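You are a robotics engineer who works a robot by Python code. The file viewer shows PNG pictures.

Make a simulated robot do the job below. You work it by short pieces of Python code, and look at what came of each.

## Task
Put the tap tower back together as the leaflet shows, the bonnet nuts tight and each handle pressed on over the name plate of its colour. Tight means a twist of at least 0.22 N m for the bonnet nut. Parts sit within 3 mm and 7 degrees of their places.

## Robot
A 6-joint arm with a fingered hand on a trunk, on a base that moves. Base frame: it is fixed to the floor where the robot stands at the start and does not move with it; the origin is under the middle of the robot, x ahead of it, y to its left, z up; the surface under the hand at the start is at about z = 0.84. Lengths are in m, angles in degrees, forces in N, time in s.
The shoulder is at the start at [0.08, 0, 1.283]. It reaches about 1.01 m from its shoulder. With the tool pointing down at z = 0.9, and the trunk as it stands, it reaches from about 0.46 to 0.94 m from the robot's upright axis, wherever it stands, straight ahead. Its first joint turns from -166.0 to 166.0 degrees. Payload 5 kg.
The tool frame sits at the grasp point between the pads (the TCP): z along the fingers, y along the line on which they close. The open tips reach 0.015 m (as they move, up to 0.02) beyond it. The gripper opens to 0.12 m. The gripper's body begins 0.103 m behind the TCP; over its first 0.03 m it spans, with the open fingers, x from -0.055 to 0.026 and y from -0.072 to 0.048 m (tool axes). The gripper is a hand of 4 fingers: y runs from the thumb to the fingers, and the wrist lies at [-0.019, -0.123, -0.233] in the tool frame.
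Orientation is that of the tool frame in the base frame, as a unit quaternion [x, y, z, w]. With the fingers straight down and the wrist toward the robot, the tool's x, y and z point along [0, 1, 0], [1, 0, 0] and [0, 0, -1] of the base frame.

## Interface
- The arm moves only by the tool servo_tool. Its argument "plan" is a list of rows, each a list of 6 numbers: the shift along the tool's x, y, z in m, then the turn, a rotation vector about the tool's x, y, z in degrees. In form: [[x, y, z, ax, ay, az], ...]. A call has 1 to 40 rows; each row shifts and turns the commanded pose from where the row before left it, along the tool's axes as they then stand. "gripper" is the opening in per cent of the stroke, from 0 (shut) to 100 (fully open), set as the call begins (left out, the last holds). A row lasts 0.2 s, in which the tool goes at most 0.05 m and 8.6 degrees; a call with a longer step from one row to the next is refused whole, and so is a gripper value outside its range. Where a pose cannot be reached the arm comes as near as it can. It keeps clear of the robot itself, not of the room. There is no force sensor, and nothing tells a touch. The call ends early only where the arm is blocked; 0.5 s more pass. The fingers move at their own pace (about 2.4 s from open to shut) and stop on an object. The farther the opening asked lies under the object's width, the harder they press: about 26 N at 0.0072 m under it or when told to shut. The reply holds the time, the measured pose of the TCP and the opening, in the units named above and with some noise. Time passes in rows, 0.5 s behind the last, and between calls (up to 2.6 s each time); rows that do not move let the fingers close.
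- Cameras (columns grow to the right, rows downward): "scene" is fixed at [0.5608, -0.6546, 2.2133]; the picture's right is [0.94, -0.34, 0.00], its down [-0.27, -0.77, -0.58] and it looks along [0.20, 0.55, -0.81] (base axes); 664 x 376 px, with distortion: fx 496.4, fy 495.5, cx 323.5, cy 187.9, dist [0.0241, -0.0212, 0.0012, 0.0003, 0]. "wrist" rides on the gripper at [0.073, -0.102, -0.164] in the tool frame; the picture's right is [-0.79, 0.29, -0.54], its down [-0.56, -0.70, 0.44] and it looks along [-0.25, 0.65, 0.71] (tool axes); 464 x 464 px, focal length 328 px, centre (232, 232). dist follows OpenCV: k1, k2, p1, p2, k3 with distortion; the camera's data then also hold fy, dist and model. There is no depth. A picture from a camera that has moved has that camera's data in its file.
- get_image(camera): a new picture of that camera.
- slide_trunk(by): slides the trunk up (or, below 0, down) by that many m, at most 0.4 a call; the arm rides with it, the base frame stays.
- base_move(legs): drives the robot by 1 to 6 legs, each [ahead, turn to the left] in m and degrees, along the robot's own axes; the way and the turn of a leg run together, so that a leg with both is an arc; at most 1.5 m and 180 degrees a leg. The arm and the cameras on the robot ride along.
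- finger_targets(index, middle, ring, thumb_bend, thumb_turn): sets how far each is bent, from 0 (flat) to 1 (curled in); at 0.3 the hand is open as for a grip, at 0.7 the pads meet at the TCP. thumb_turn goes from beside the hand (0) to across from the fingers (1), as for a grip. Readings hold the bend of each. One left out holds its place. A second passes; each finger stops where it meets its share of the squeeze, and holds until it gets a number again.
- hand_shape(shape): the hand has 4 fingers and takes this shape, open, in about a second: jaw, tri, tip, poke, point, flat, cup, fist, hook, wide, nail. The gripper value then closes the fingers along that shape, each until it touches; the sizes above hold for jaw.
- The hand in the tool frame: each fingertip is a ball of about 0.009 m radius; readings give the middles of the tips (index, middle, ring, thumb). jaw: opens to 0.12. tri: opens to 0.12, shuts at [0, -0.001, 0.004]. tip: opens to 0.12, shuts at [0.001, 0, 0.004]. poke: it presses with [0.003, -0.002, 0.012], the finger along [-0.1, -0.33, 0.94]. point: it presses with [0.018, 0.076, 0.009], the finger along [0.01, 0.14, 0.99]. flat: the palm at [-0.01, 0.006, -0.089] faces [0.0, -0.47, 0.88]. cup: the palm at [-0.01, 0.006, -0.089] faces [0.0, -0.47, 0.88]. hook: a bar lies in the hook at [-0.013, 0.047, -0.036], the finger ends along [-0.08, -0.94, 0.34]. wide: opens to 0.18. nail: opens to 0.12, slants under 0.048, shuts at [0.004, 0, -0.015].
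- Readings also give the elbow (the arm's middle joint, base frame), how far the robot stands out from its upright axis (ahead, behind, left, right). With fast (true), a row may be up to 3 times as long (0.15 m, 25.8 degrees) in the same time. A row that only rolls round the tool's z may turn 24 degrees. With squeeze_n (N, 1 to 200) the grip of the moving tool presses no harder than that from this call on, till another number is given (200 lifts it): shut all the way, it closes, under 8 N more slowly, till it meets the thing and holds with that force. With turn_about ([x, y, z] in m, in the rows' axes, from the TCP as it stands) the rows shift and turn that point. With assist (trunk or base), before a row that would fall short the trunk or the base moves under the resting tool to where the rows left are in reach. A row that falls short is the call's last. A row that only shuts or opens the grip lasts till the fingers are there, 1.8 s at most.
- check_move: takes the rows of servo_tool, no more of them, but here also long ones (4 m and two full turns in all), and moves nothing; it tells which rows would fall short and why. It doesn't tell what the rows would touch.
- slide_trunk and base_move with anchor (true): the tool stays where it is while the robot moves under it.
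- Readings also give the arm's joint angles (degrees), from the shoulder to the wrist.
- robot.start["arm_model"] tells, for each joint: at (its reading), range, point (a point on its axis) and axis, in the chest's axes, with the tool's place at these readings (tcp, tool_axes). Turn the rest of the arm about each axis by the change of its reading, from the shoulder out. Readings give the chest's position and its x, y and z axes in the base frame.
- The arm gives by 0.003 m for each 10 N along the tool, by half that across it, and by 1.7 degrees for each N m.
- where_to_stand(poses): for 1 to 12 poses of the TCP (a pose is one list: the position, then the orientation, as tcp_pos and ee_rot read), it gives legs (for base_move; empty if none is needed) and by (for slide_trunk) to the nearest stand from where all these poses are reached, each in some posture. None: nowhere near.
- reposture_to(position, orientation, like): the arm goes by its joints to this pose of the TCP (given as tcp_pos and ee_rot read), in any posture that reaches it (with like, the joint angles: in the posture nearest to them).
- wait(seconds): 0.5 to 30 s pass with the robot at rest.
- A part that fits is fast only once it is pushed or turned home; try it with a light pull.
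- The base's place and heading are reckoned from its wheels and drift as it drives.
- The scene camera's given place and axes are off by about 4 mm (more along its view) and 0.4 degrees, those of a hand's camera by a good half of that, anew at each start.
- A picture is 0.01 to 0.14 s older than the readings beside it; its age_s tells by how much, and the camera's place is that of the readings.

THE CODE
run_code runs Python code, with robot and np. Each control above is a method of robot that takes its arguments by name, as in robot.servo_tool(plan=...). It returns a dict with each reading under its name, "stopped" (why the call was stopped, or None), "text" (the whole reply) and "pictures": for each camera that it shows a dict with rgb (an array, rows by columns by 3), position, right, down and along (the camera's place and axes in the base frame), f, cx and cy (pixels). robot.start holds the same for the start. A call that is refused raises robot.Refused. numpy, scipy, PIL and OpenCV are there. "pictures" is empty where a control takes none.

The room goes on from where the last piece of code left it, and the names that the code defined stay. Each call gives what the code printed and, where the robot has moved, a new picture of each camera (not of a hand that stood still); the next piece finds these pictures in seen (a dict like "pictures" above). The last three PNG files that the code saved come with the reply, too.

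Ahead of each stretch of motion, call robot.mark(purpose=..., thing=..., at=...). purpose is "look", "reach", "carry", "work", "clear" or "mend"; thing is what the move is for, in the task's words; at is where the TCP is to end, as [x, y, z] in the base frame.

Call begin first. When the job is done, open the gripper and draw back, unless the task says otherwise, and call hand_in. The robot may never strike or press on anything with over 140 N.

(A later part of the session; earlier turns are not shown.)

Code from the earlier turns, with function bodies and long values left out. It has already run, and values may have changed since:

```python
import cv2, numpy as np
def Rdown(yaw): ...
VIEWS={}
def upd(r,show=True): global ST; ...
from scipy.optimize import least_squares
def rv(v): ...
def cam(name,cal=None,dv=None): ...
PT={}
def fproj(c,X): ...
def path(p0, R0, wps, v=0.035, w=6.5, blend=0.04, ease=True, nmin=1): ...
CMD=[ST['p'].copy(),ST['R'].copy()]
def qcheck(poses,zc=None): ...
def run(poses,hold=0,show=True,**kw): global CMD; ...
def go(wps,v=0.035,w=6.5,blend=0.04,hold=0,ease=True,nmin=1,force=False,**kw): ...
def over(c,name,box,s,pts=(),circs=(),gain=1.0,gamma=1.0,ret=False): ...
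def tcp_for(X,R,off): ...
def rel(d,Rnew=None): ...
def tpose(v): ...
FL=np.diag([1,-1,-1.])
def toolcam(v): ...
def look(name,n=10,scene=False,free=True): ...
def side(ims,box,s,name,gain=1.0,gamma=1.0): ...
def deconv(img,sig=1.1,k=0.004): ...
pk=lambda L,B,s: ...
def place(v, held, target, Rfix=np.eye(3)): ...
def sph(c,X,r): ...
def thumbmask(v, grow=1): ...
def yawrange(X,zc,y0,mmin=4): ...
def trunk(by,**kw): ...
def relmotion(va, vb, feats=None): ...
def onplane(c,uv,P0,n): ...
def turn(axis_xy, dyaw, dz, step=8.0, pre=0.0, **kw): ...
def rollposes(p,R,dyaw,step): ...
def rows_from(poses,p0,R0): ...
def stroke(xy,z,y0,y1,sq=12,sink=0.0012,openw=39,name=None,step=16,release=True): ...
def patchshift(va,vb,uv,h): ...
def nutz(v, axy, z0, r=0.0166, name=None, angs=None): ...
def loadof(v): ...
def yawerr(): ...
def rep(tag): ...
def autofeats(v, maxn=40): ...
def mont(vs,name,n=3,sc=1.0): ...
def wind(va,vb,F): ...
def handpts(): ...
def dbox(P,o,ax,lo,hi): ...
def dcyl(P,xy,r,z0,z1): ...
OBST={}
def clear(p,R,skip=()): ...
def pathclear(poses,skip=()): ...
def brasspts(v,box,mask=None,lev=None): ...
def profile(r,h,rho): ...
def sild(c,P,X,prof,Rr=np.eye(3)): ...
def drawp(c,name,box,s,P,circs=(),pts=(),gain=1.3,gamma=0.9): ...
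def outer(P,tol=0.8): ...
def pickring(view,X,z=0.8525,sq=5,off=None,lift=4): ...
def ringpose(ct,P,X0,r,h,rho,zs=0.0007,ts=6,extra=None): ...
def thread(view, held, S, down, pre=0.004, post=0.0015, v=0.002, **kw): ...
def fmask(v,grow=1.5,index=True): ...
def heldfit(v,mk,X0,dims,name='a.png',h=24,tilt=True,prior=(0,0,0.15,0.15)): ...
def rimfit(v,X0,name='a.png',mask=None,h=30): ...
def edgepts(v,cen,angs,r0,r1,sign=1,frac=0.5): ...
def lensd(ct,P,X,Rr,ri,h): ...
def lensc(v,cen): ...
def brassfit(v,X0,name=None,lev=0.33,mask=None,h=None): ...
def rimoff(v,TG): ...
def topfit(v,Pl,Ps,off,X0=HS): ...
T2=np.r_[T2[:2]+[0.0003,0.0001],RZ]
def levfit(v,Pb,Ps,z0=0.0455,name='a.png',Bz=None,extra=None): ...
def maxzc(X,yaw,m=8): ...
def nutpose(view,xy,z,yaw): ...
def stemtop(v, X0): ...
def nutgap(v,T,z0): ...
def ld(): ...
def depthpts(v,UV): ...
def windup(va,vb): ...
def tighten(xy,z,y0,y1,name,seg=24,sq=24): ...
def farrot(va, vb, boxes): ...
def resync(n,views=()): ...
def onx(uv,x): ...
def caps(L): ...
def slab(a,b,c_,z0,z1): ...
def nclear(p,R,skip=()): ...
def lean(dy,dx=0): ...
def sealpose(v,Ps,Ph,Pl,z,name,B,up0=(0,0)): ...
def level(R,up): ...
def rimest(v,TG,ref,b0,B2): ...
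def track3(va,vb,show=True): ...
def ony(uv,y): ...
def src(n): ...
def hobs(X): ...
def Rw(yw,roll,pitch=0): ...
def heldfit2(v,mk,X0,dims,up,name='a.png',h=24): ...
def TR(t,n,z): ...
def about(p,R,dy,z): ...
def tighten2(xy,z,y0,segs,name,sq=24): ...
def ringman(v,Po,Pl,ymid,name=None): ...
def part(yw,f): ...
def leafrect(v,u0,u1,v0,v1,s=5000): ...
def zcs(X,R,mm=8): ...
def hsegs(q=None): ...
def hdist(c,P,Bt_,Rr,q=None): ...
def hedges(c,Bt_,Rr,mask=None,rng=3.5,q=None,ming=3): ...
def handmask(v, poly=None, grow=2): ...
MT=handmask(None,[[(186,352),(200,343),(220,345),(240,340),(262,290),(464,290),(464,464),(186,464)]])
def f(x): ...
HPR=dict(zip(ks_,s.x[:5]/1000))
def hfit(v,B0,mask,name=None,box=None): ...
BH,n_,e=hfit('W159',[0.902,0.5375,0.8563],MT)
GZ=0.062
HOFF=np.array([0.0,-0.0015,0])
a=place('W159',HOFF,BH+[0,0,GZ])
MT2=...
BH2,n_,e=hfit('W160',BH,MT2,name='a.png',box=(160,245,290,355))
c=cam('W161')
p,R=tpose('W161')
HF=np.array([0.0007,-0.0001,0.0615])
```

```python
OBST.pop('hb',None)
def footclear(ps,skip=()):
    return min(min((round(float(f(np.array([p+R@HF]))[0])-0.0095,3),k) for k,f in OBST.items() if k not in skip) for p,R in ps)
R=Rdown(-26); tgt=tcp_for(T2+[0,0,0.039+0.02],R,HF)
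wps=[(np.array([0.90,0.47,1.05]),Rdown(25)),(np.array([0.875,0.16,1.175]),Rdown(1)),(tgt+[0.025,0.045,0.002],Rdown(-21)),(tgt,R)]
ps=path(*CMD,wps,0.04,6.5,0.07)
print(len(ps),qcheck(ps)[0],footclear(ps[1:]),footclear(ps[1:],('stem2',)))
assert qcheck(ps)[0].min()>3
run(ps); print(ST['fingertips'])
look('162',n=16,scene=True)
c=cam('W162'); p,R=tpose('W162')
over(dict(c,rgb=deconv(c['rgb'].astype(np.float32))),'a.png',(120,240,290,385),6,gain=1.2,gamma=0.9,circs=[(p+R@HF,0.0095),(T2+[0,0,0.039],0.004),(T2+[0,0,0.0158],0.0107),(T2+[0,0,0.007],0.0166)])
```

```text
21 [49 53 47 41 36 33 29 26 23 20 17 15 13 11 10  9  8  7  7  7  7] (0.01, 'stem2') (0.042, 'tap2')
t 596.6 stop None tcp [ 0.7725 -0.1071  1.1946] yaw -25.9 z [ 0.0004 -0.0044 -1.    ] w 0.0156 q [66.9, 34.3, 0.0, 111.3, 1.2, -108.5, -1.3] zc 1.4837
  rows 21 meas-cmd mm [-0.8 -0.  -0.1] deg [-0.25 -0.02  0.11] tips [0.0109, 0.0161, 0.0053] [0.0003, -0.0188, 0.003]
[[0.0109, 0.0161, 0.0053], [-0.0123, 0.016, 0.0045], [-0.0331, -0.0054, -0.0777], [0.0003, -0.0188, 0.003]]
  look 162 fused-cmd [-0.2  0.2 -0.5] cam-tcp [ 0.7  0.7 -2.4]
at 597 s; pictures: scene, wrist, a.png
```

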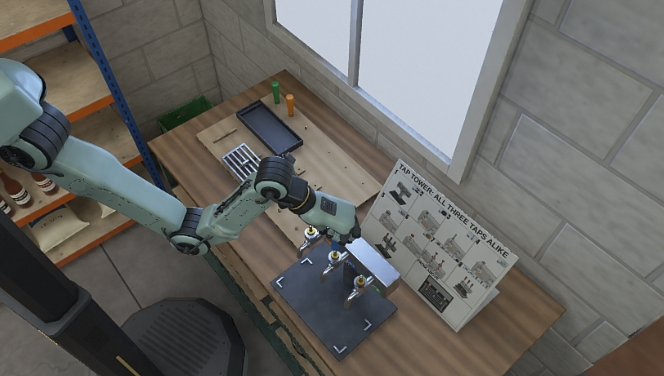

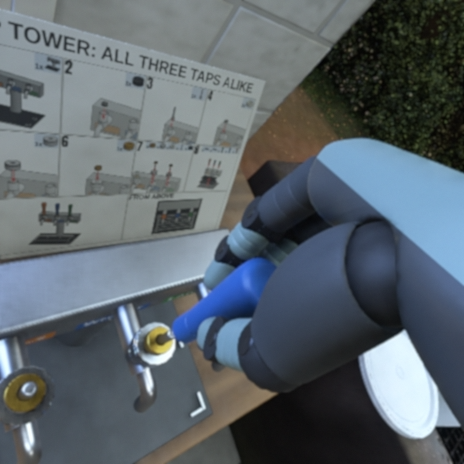

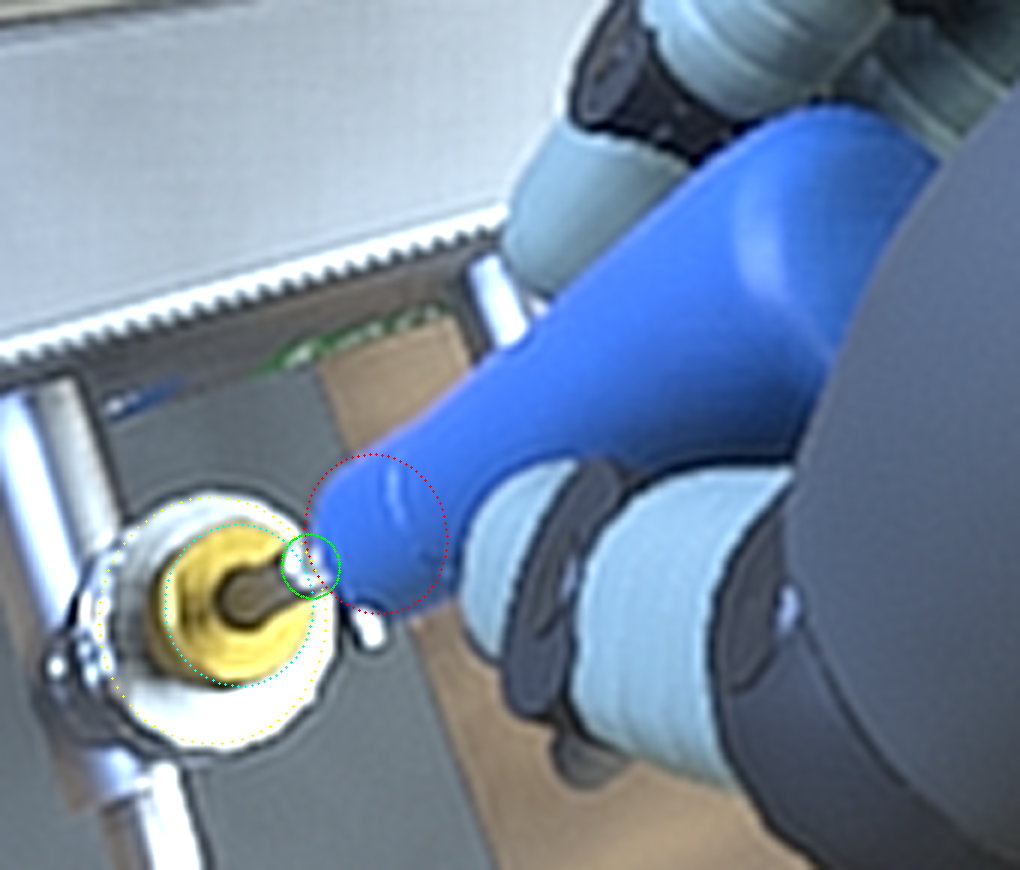

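```python
MT3=handmask(None,[[(195,345),(197,326),(205,317),(222,314),(240,316),(252,316),(260,295),(268,278),(277,265),(310,235),(464,235),(464,464),(195,464)]],grow=1)
def gripc(t):
    t=np.array(t)[[0,1,3]]; s=least_squares(lambda x:np.hypot(t[:,0]-x[0],t[:,1]-x[1])-x[2],[0,0,0.02]); return np.r_[s.x[:2],t[:,2].mean()],s.x[2]
def heldh(v,F0,mask,name=None,zs=0.0008):
    ct=toolcam(v); g,rr=gripc(VIEWS[v]['st']['fingertips']); F0=np.array(F0,float); x=np.zeros(5)
    pose=lambda x:(FL@F0+x[:3]/1000,rv(np.radians([x[3],x[4],0])))
    for it in range(3):
        P=hedges(ct,*pose(x),mask)
        def f(x):
            B,Rr=pose(x); q=FL@(B+Rr[:,2]*((FL@B)[2]-g[2]))
            return np.r_[hdist(ct,P,B,Rr)/0.4/np.sqrt(len(P)/25),x[2]/1000/zs,(q[:2]-g[:2])/0.0012]
        s=least_squares(f,x,loss='soft_l1'); x=s.x
    B,Rr=pose(x); print(v,'foot',(FL@B).round(4),'up',(FL@Rr[:,2]).round(3),'grip',g.round(4),round(rr,4),len(P),s.fun[-3:].round(1),np.sqrt(np.diag(np.linalg.inv(s.jac.T@s.jac))).round(1))
    if name: drawp(ct,name,(155,245,290,355),7,P,circs=[(B,HPR['r0'],Rr),(B+Rr[:,2]*0.094,HPR['r1'],Rr)],gain=1.1)
    return FL@B,FL@Rr[:,2]
heldh('W161',HF,MT3)
HF2,HU=heldh('W162',HF,MT3,'a.png')
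XB_,r_,e=brassfit('W162',T2+[0,0,0.0158],name='b.png'); print(XB_-T2,r_,e)
```

```text
W161 foot [-0.0001  0.0002  0.0615] up [-0.002  0.016 -1.   ] grip [-0.      0.0008  0.0042] 0.0196 47 [-0.  -0.1  0.3] [0.2 0.3 0.7 0.3 0.2]
W162 foot [-0.0003 -0.0006  0.0613] up [ 0.009  0.027 -1.   ] grip [-0.0006  0.0005  0.0043] 0.0194 54 [0.3 0.7 0.3] [0.2 0.4 0.7 0.3 0.2]
[ 0.0008 -0.0006  0.0158] 9.855596952441145 0.40836988459141793
at 597 s; pictures: a.png, b.png
```

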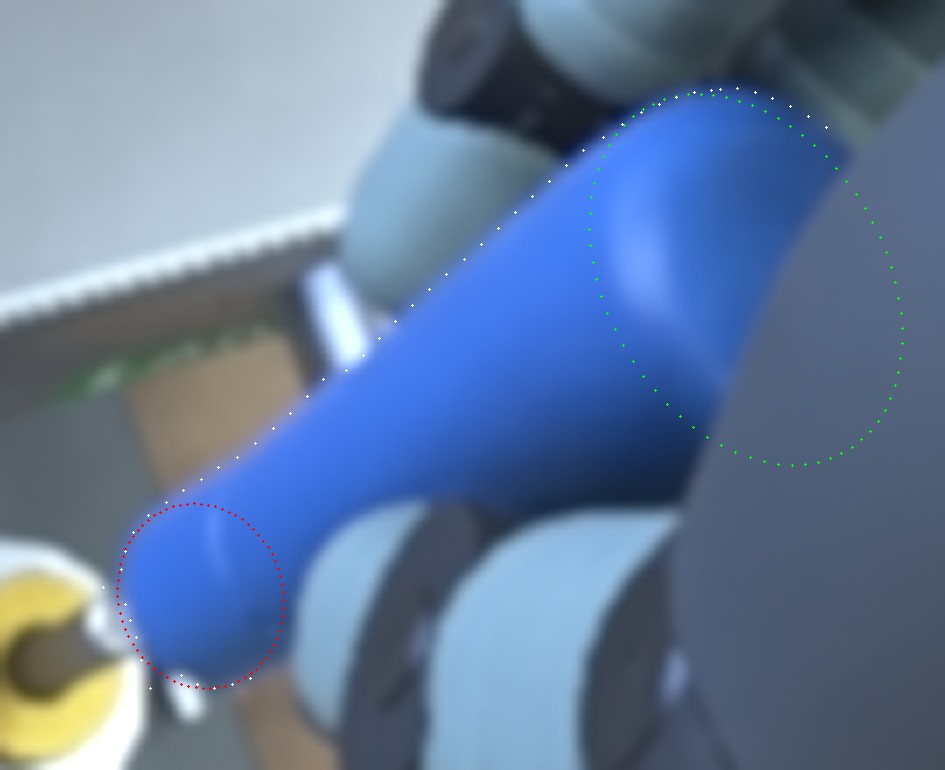

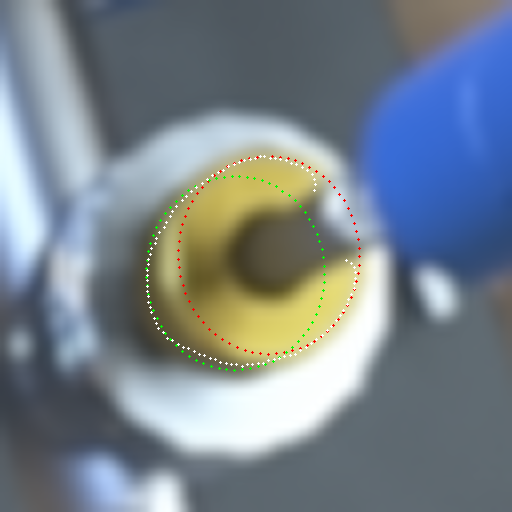

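```python
HF2=np.array([-0.0002,-0.0003,0.0614]); S=T2+[0.0003,-0.0002,0.039]
thread('W162',HF2,S,0.008); print(ST['fingertips'])
look('163',n=12,free=False)
heldh('W163',HF2,MT3)
c=cam('W163'); p,R=tpose('W163')
over(dict(c,rgb=deconv(c['rgb'].astype(np.float32))),'a.png',(135,280,225,370),11,gain=1.1,gamma=0.9,circs=[(p+R@HF2,0.0095),(T2+[0,0,0.039],0.004),(T2+[0,0,0.0158],0.0107),(T2+[0,0,0.007],0.0166)]); print(p+R@HF2)
```

```text
t 599.3 stop None tcp [ 0.7734 -0.1059  1.167 ] yaw -25.9 z [-0.0013 -0.0055 -1.    ] w 0.0156 q [66.7, 31.7, 0.0, 110.4, 1.0, -105.0, -1.3] zc 1.4837
  rows 11 meas-cmd mm [-0.9  0.6 -0.1] deg [-0.33  0.08  0.11] tips [0.0109, 0.0161, 0.0053] [0.0003, -0.0188, 0.003]
[[0.0109, 0.0161, 0.0053], [-0.0123, 0.016, 0.0045], [-0.0331, -0.0054, -0.0777], [0.0003, -0.0188, 0.003]]
  look 163 fused-cmd [-0.5  1.2 -0.5] cam-tcp [ 0.7  1.3 -0.8]
W163 foot [-0.0003 -0.0004  0.0613] up [ 0.009  0.026 -1.   ] grip [-0.0006  0.0005  0.0043] 0.0194 55 [0.1 0.7 0.4] [0.2 0.3 0.7 0.3 0.2]
[ 0.7734 -0.1056  1.1052]
at 599 s; pictures: scene, wrist, a.png
```

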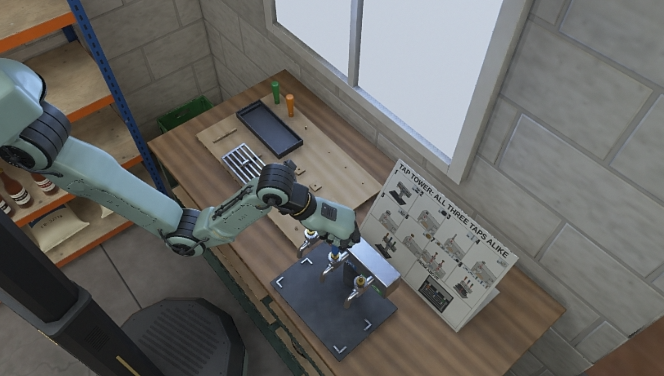

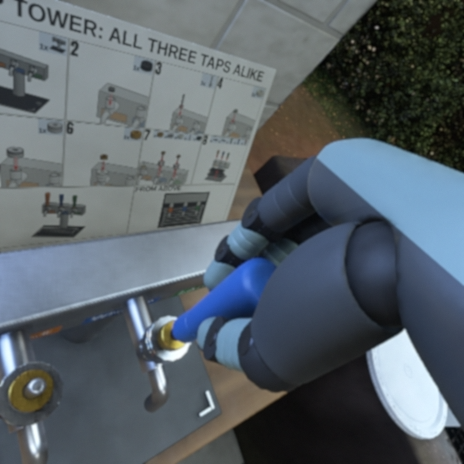

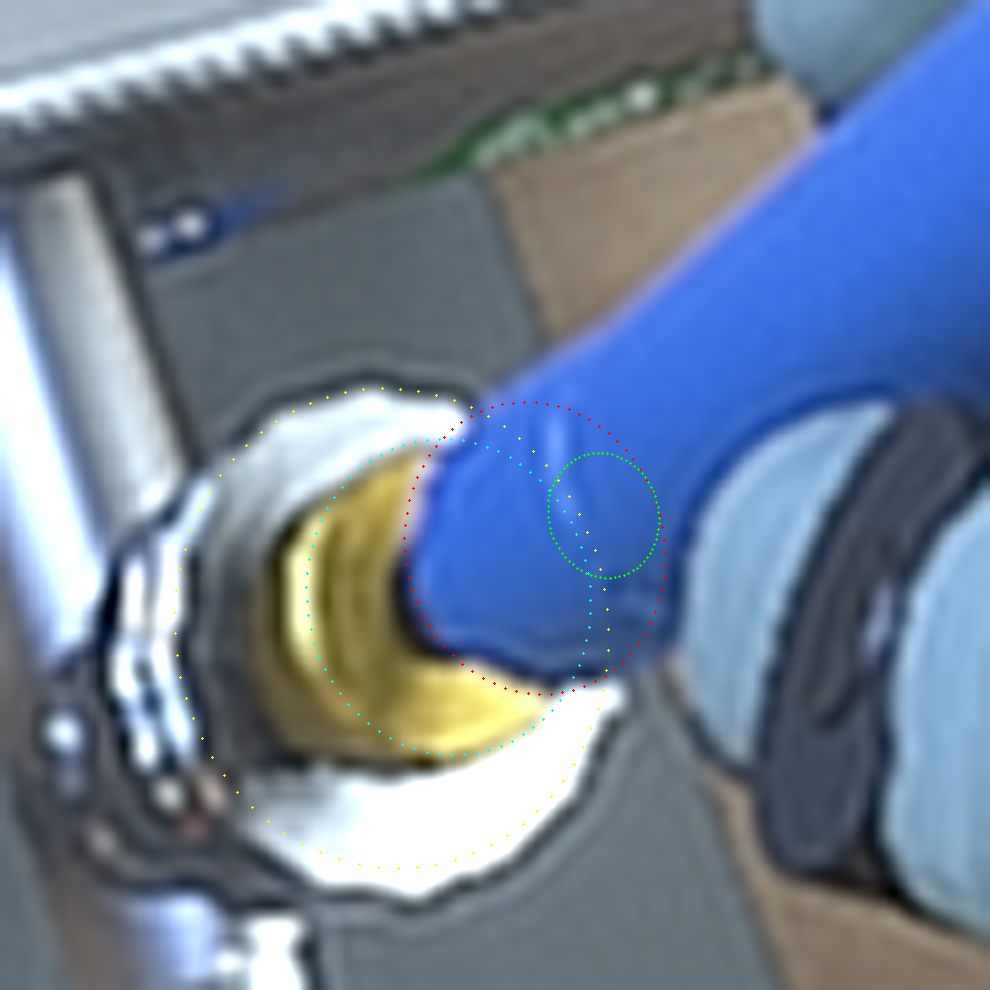

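```python
robot.mark(purpose='work',thing='blue handle',at=[float(T2[0]),float(T2[1]),1.151])
def hst(name,T):
    look(name,n=12,free=False); F,U_=heldh('W'+name,HF2,MT3,zs=0.004); p,R=tpose('W'+name); print('  foot z %.4f'%(p+R@F)[2],'lag',(1000*(ST['p']-CMD[0])).round(1),ST['fingertips'])
    c=cam('W'+name); over(dict(c,rgb=deconv(c['rgb'].astype(np.float32))),'a.png',(135,280,225,370),11,gain=1.1,gamma=0.9,circs=[(p+R@F,0.0095),(T+[0,0,0.0158],0.0107),(T+[0,0,0.007],0.0166)])
go([rel([0.0002,-0.0004,-0.019])],v=0.003,ease=False)
hst('164',T2)
```

```text
t 600.9 stop None tcp [ 0.7729 -0.1061  1.1538] yaw -26.0 z [ 0.0076 -0.0047 -1.    ] w 0.0161 q [66.8, 30.1, 0.0, 109.9, 1.1, -102.6, -1.4] zc 1.482
  rows 7 meas-cmd mm [-1.6  0.8  5.7] deg [-0.28 -0.43  0.01] tips [0.0099, 0.0152, 0.0042] [0.0003, -0.0188, 0.003]
  look 164 fused-cmd [-1.   0.9  5.3] cam-tcp [ 1.1  0.3 -0.7]
W164 foot [ 0.0005 -0.0013  0.0601] up [-0.002  0.025 -1.   ] grip [-0.0008 -0.0001  0.0036] 0.0187 55 [0.3 1.  0.2] [0.4 0.6 1.4 0.5 0.3]
  foot z 1.0933 lag [-1.6  0.8  5.7] [[0.0099, 0.0152, 0.0042], [-0.012, 0.0149, 0.0037], [-0.0331, -0.0054, -0.0777], [0.0003, -0.0188, 0.003]]
at 601 s; pictures: scene, wrist, a.png
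```

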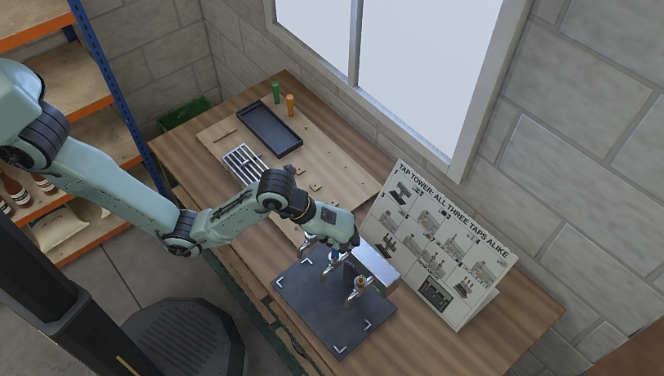

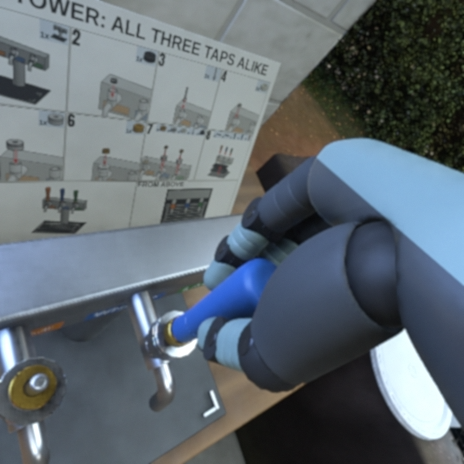

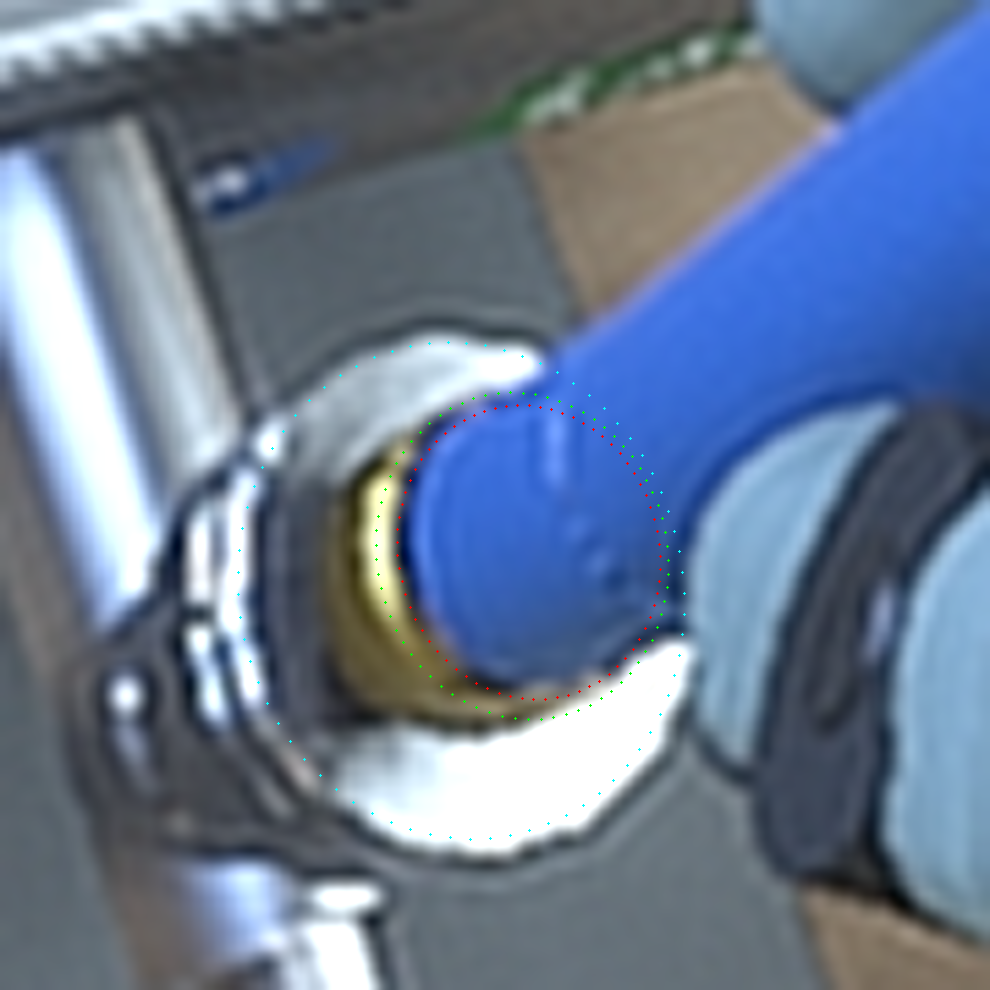

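```python
go([rel([0.0004,-0.0002,-0.004])],v=0.002,ease=False,squeeze_n=30,hold=1)
hst('165',T2)
side([deconv(VIEWS[k]['rgb'].astype(np.float32)) for k in ['W164','W165']],(145,300,205,360),13,'b.png',gain=1.1,gamma=0.9)
```

```text
t 601.8 stop None tcp [ 0.7722 -0.107   1.153 ] yaw -26.0 z [ 0.0114 -0.007  -0.9999] w 0.0159 q [66.8, 30.0, 0.0, 109.8, 1.0, -102.2, -1.3] zc 1.482
  rows 4 meas-cmd mm [-2.7  0.1  8.9] deg [-0.41 -0.65  0.01] tips [0.0099, 0.0152, 0.0042] [0.0003, -0.0188, 0.003]
  look 165 fused-cmd [-1.4  0.5  8.9] cam-tcp [ 2.5  0.8 -0. ]
W165 foot [ 0.0005 -0.0014  0.0603] up [-0.005  0.033 -0.999] grip [-0.0011 -0.      0.0037] 0.0188 55 [0.3 1.1 0.5] [0.4 0.6 1.5 0.6 0.3]
  foot z 1.0927 lag [-2.7  0.1  8.9] [[0.0099, 0.0152, 0.0042], [-0.0109, 0.016, 0.0039], [-0.0331, -0.0054, -0.0777], [0.0003, -0.0188, 0.003]]
at 602 s; pictures: scene, wrist, a.png, b.png
```

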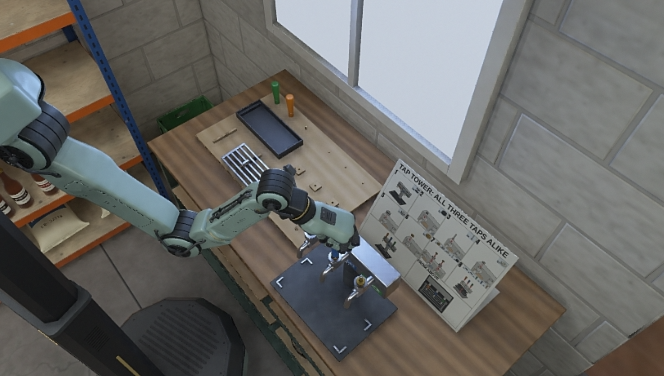

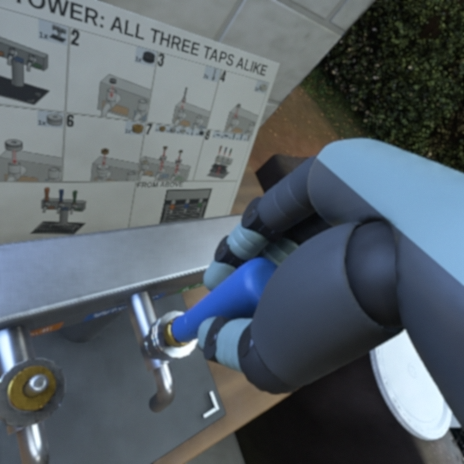

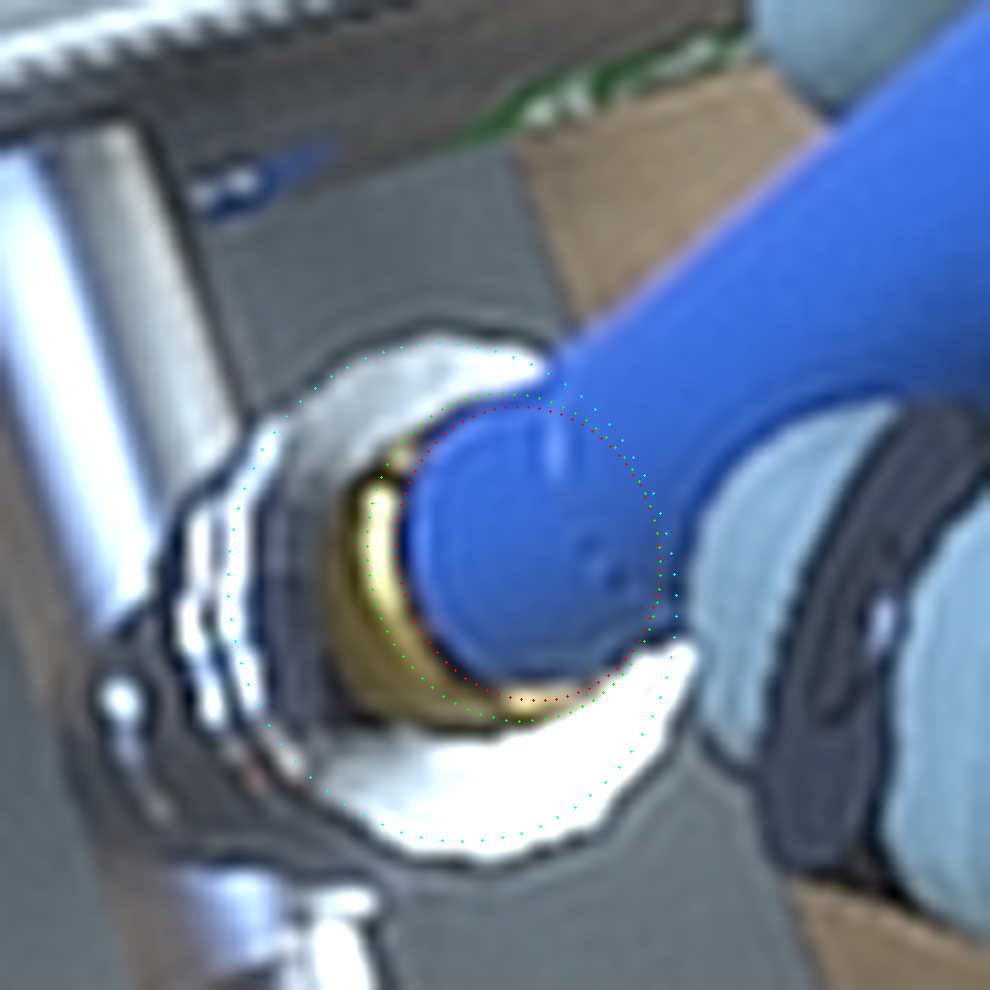

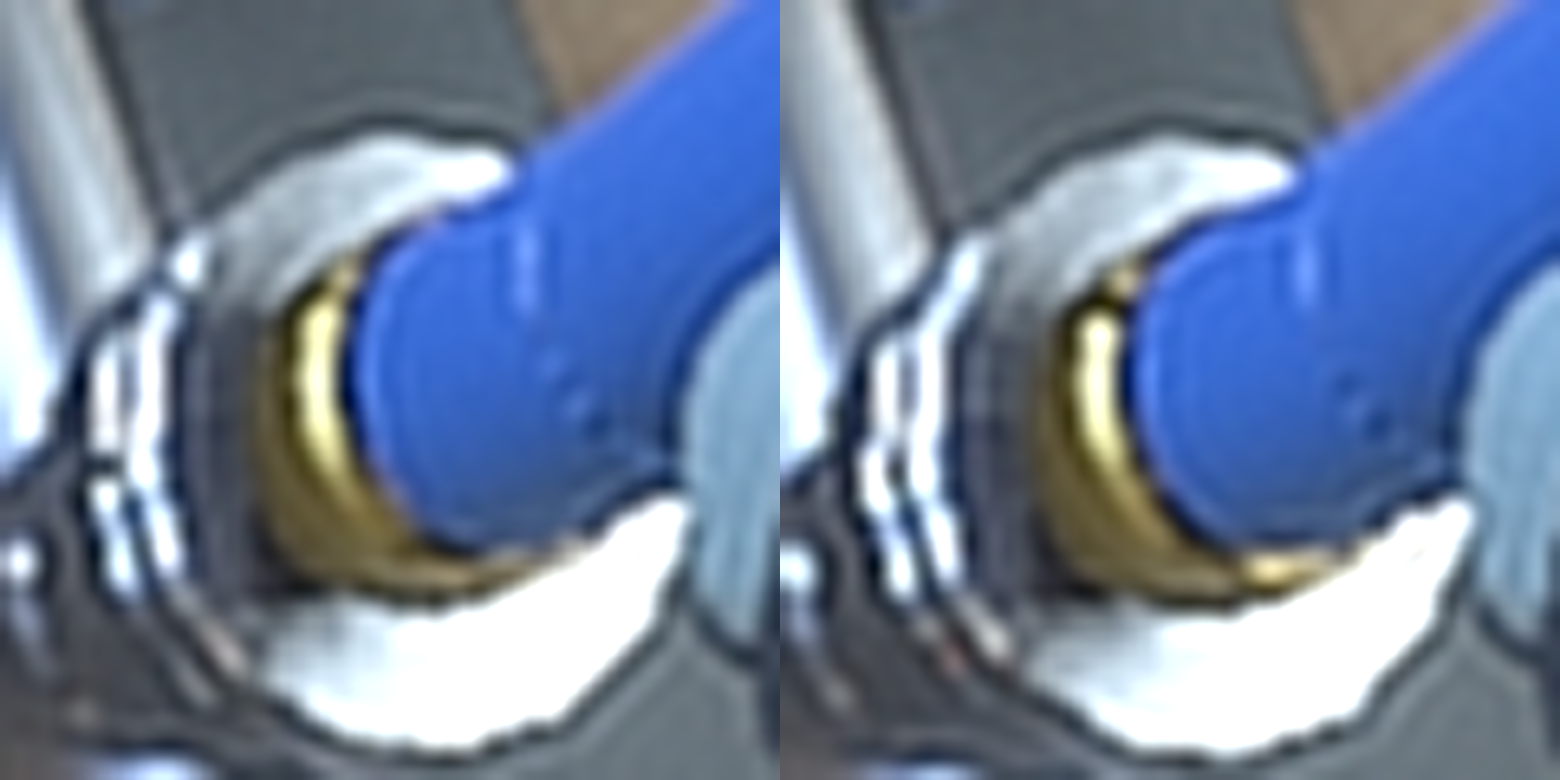

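```python
go([rel([-0.0008,0,0.0085])],v=0.003,ease=False)
hst('166',T2)
side([deconv(VIEWS[k]['rgb'].astype(np.float32)) for k in ['W165','W166']],(145,300,205,360),13,'b.png',gain=1.1,gamma=0.9)
```

```text
t 602.6 stop None tcp [ 0.7721 -0.1071  1.1535] yaw -26.0 z [ 0.0049 -0.004  -1.    ] w 0.0154 q [66.9, 30.2, 0.0, 110.0, 1.1, -102.9, -1.4] zc 1.481
  rows 3 meas-cmd mm [-2.  -0.   0.9] deg [-0.24 -0.27  0.01] tips [0.0099, 0.0152, 0.0042] [0.0003, -0.0188, 0.003]
  look 166 fused-cmd [-1.2  0.2  0.5] cam-tcp [ 1.5  0.5 -0.7]
W166 foot [ 0.0007 -0.0012  0.0603] up [-0.005  0.027 -1.   ] grip [-0.0011 -0.      0.0037] 0.0188 56 [0.3 1.3 0.3] [0.4 0.6 1.4 0.5 0.3]
  foot z 1.0928 lag [-2.  -0.   0.9] [[0.0099, 0.0152, 0.0042], [-0.0109, 0.016, 0.0039], [-0.0331, -0.0054, -0.0777], [0.0003, -0.0188, 0.003]]
at 603 s; pictures: scene, wrist, a.png, b.png
```

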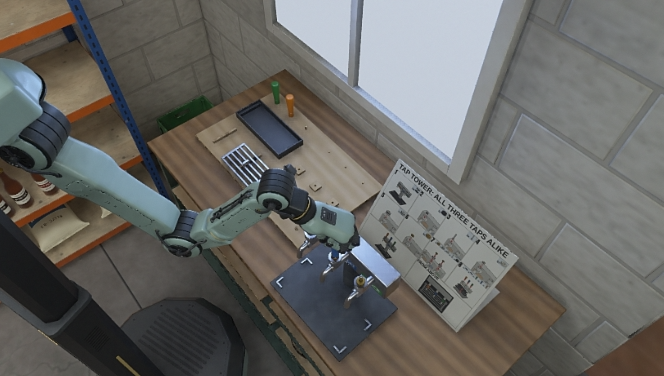

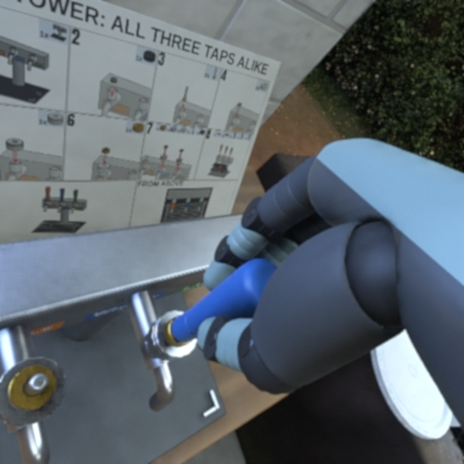

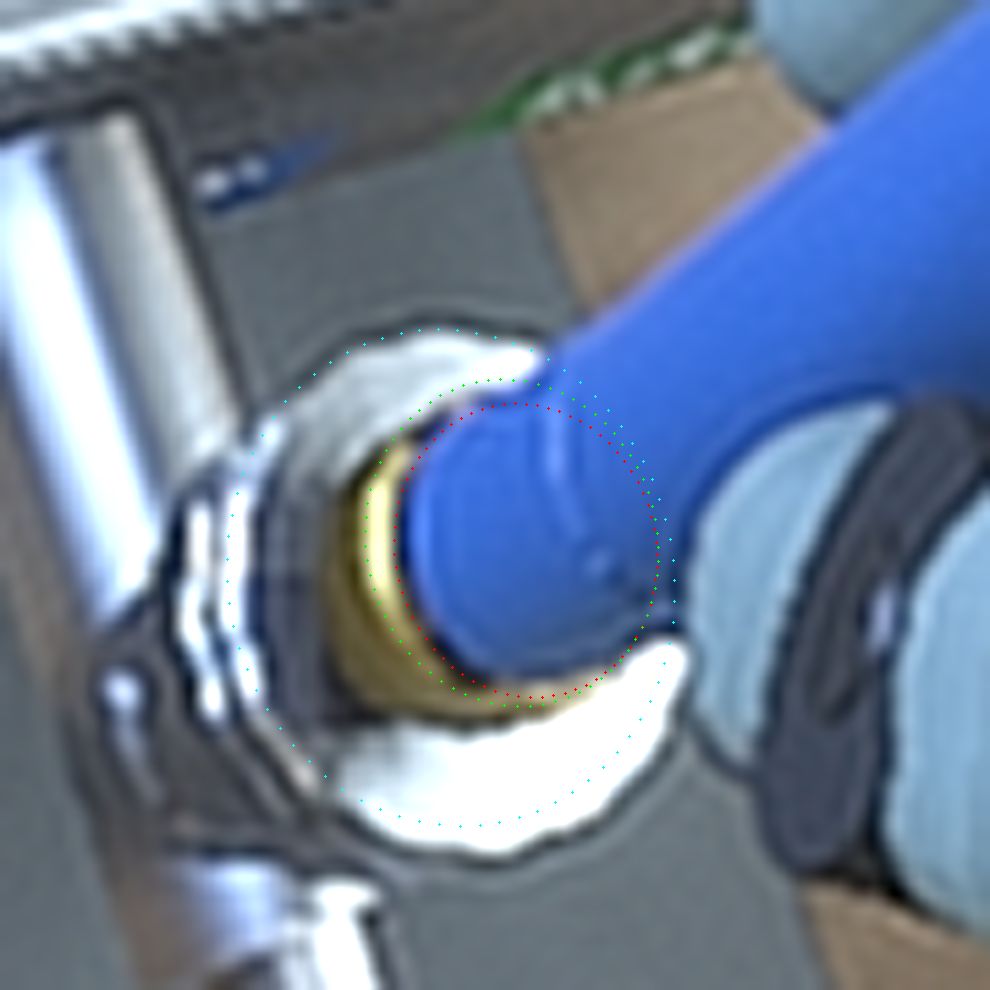

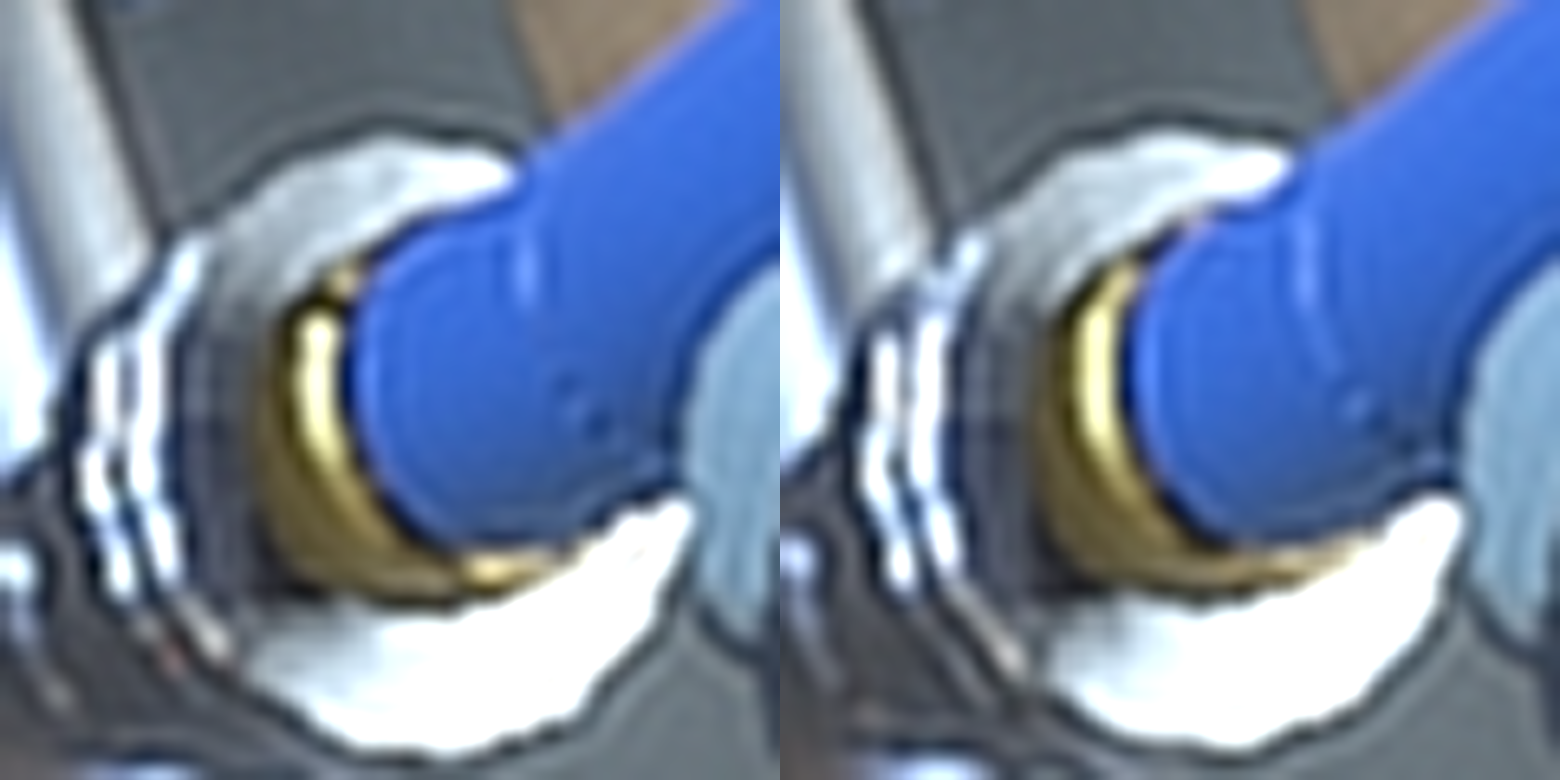

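```python
go([rel([-0.0004,0,0.0034])],v=0.002,ease=False,hold=1)
hst('167',T2)
side([deconv(VIEWS[k]['rgb'].astype(np.float32)) for k in ['W166','W167']],(145,300,205,360),13,'b.png',gain=1.1,gamma=0.9)
def nutshift(va,vb,T):
    c=cam(va); u=fproj(c,T+[0,0,0.004])[0]+[-13,7]; s_,cc=patchshift(va,vb,tuple(int(x) for x in u),9)
    d=(fproj(c,T+[0,0,0.004])[0]-fproj(c,T+[0,0,0.005])[0]); print('nut moved px',np.round(s_,2),'= hand up %.1f mm'%(np.array(s_)@d/(d@d)),round(cc,3))
nutshift('W166','W167',T2); nutshift('W165','W166',T2); nutshift('W164','W165',T2)
```

```text
t 603.3 stop None tcp [ 0.7739 -0.1058  1.1532] yaw -25.8 z [-0.0006 -0.0028 -1.    ] w 0.0153 q [66.9, 30.3, 0.0, 110.1, 1.1, -103.3, -1.4] zc 1.482
  rows 3 meas-cmd mm [ 0.2  1.3 -2.8] deg [-0.17  0.05  0.17] tips [0.0099, 0.0152, 0.0042] [0.0003, -0.0188, 0.003]
  look 167 fused-cmd [-0.5  1.3 -2.6] cam-tcp [-1.5  0.1  0.5]
W167 foot [ 0.0007 -0.001   0.0609] up [-0.005  0.022 -1.   ] grip [-0.0011 -0.      0.0037] 0.0188 55 [0.1 1.2 0.3] [0.4 0.6 1.4 0.5 0.3]
  foot z 1.0926 lag [ 0.2  1.3 -2.8] [[0.0099, 0.0152, 0.0042], [-0.0109, 0.016, 0.0039], [-0.0331, -0.0054, -0.0777], [0.0003, -0.0188, 0.003]]
nut moved px [-0.15 -0.03] = hand up 0.2 mm 0.99
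nut moved px [-0.04 -0.44] = hand up -0.3 mm 0.994
nut moved px [-0.07  0.27] = hand up 0.3 mm 0.992
at 603 s; pictures: scene, wrist, a.png, b.png
```

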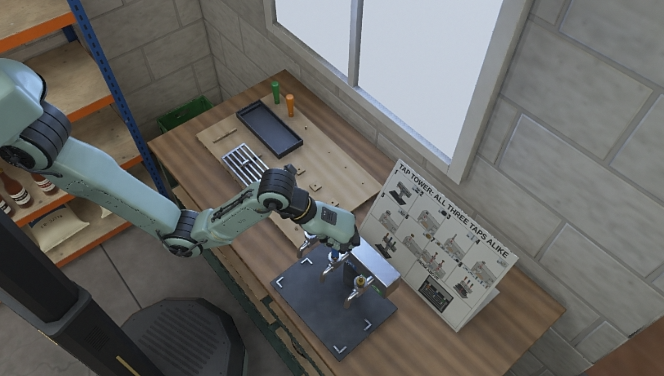

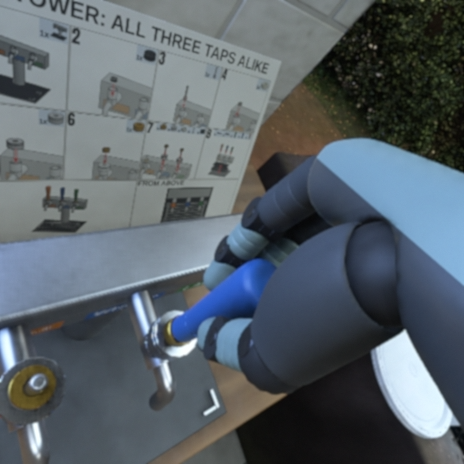

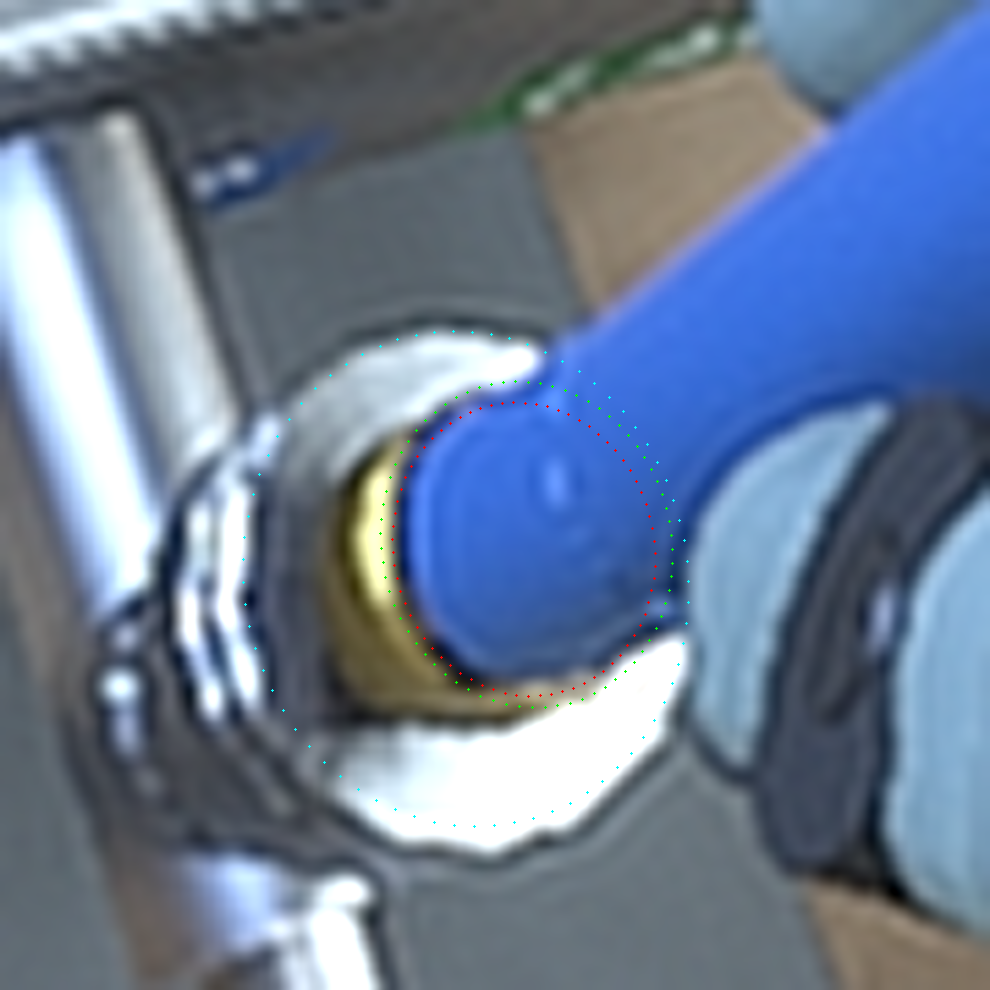

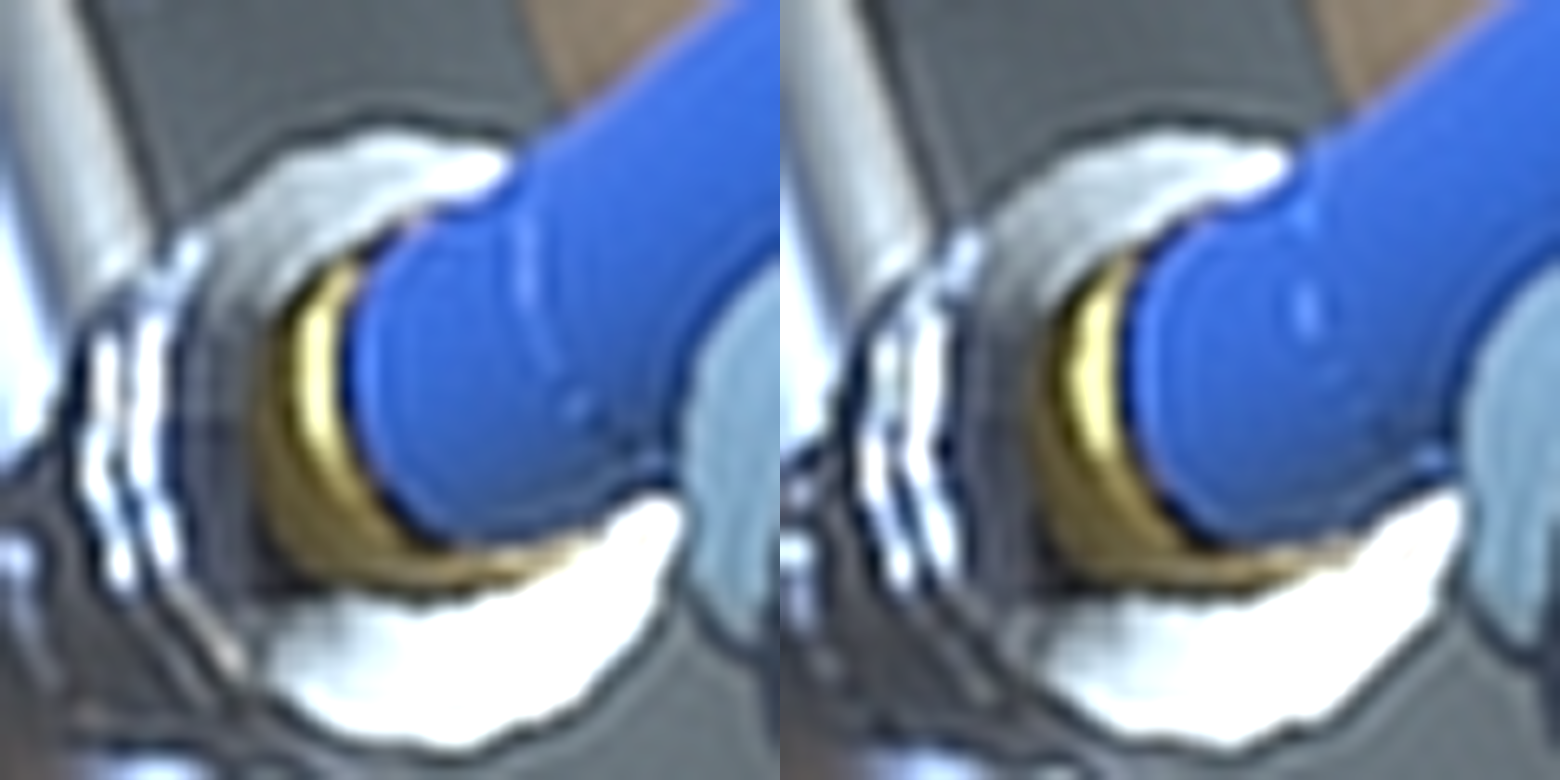

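```python
robot.mark(purpose='clear',thing='blue handle',at=[float(T2[0]),float(T2[1]),1.212])
run([],hold=1,gripper=40,squeeze_n=200)
look('168',n=10)
def mounted(T): return lambda P: np.hypot(np.clip(np.hypot(P[:,0]-T[0],P[:,1]-T[1])-np.interp(P[:,2],[1.09,1.112,1.187],[0.0095,0.0095,0.0147]),0,None),np.clip(P[:,2]-1.1925,0,None))
OBST['h2']=mounted(T2)
XG=PT['gtop']+[-0.001,-0.0012,0]; DZ=0.097; R=Rdown(41); ph=tcp_for(np.r_[XG[:2],0.985+DZ],R,HOFF)
p0=CMD[0].copy()
wps=[(np.r_[p0[:2],1.212],Rdown(-26)),(np.array([0.82,0.0,1.212]),Rdown(-14)),(np.array([0.87,0.36,1.16]),Rdown(17)),(ph,R)]
ps=path(*CMD,wps,0.044,7,0.012)
print(len(ps),qcheck(ps)[0],[p.round(3).tolist() for p,_ in ps[:6]])
assert qcheck(ps)[0].min()>2
robot.mark(purpose='reach',thing='green handle',at=[float(ph[0]),float(ph[1]),0.918])
run(ps); trunk(-DZ)
look('169',n=14,scene=True)
BH,n_,e=hfit('W169',np.r_[XG[:2],0.8563],MT,name='a.png',box=(120,280,250,385)); print(BH,n_,e)
s=cam('S169'); over(s,'b.png',(295,205,385,310),9,gain=1.2,pts=[T2+[0,0,0.1183]])
```

```text
t 604.9 stop None tcp [ 0.7716 -0.107   1.156 ] yaw -25.8 z [ 0.0015 -0.0061 -1.    ] w 0.0492 q [66.8, 30.5, 0.0, 110.2, 1.1, -103.5, -1.4] zc 1.4814
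  rows 1 meas-cmd mm [-2.1  0.1 -0. ] deg [-0.37 -0.07  0.17] tips [0.0115, 0.0322, 0.0052] [0.0001, -0.0351, 0.0032]
  look 168 fused-cmd [-0.4  0.4  0. ] cam-tcp [2.3 1.9 0.5]
23 [10  6  4  4  5  5  6  7  8 10 12 14 16 19 21 24 27 31 35 39 45 46 41] [[0.774, -0.107, 1.17], [0.774, -0.107, 1.199], [0.785, -0.08, 1.212], [0.802, -0.041, 1.212], [0.819, -0.001, 1.212], [0.826, 0.04, 1.206]]
t 610.0 stop None tcp [0.8413 0.7097 1.0835] yaw 40.5 z [-0.0028  0.0035 -1.    ] w 0.0471 q [-1.3, 57.2, 0.0, 43.0, 0.4, -63.3, -0.3] zc 1.4814
  rows 23 meas-cmd mm [-1.2  2.9  1.5] deg [ 0.2   0.16 -0.54] tips [0.0115, 0.0322, 0.0052] [-0.0005, -0.034, 0.0035]
t 611.8 stop None tcp [0.8419 0.7089 0.9872] yaw 40.5 z [-0.002   0.0053 -1.    ] w 0.0471 q [-1.3, 57.1, 0.0, 43.2, 0.5, -63.3, -0.3] zc 1.3859
  meas-cmd [-0.6  2.1  0.7]
  look 169 fused-cmd [-0.3  0.9 -0.1] cam-tcp [-0.1 -0.4 -1.8]
[0.8422 0.7068 0.8545] 63 0.26
at 612 s; pictures: scene, wrist, a.png, b.png
```

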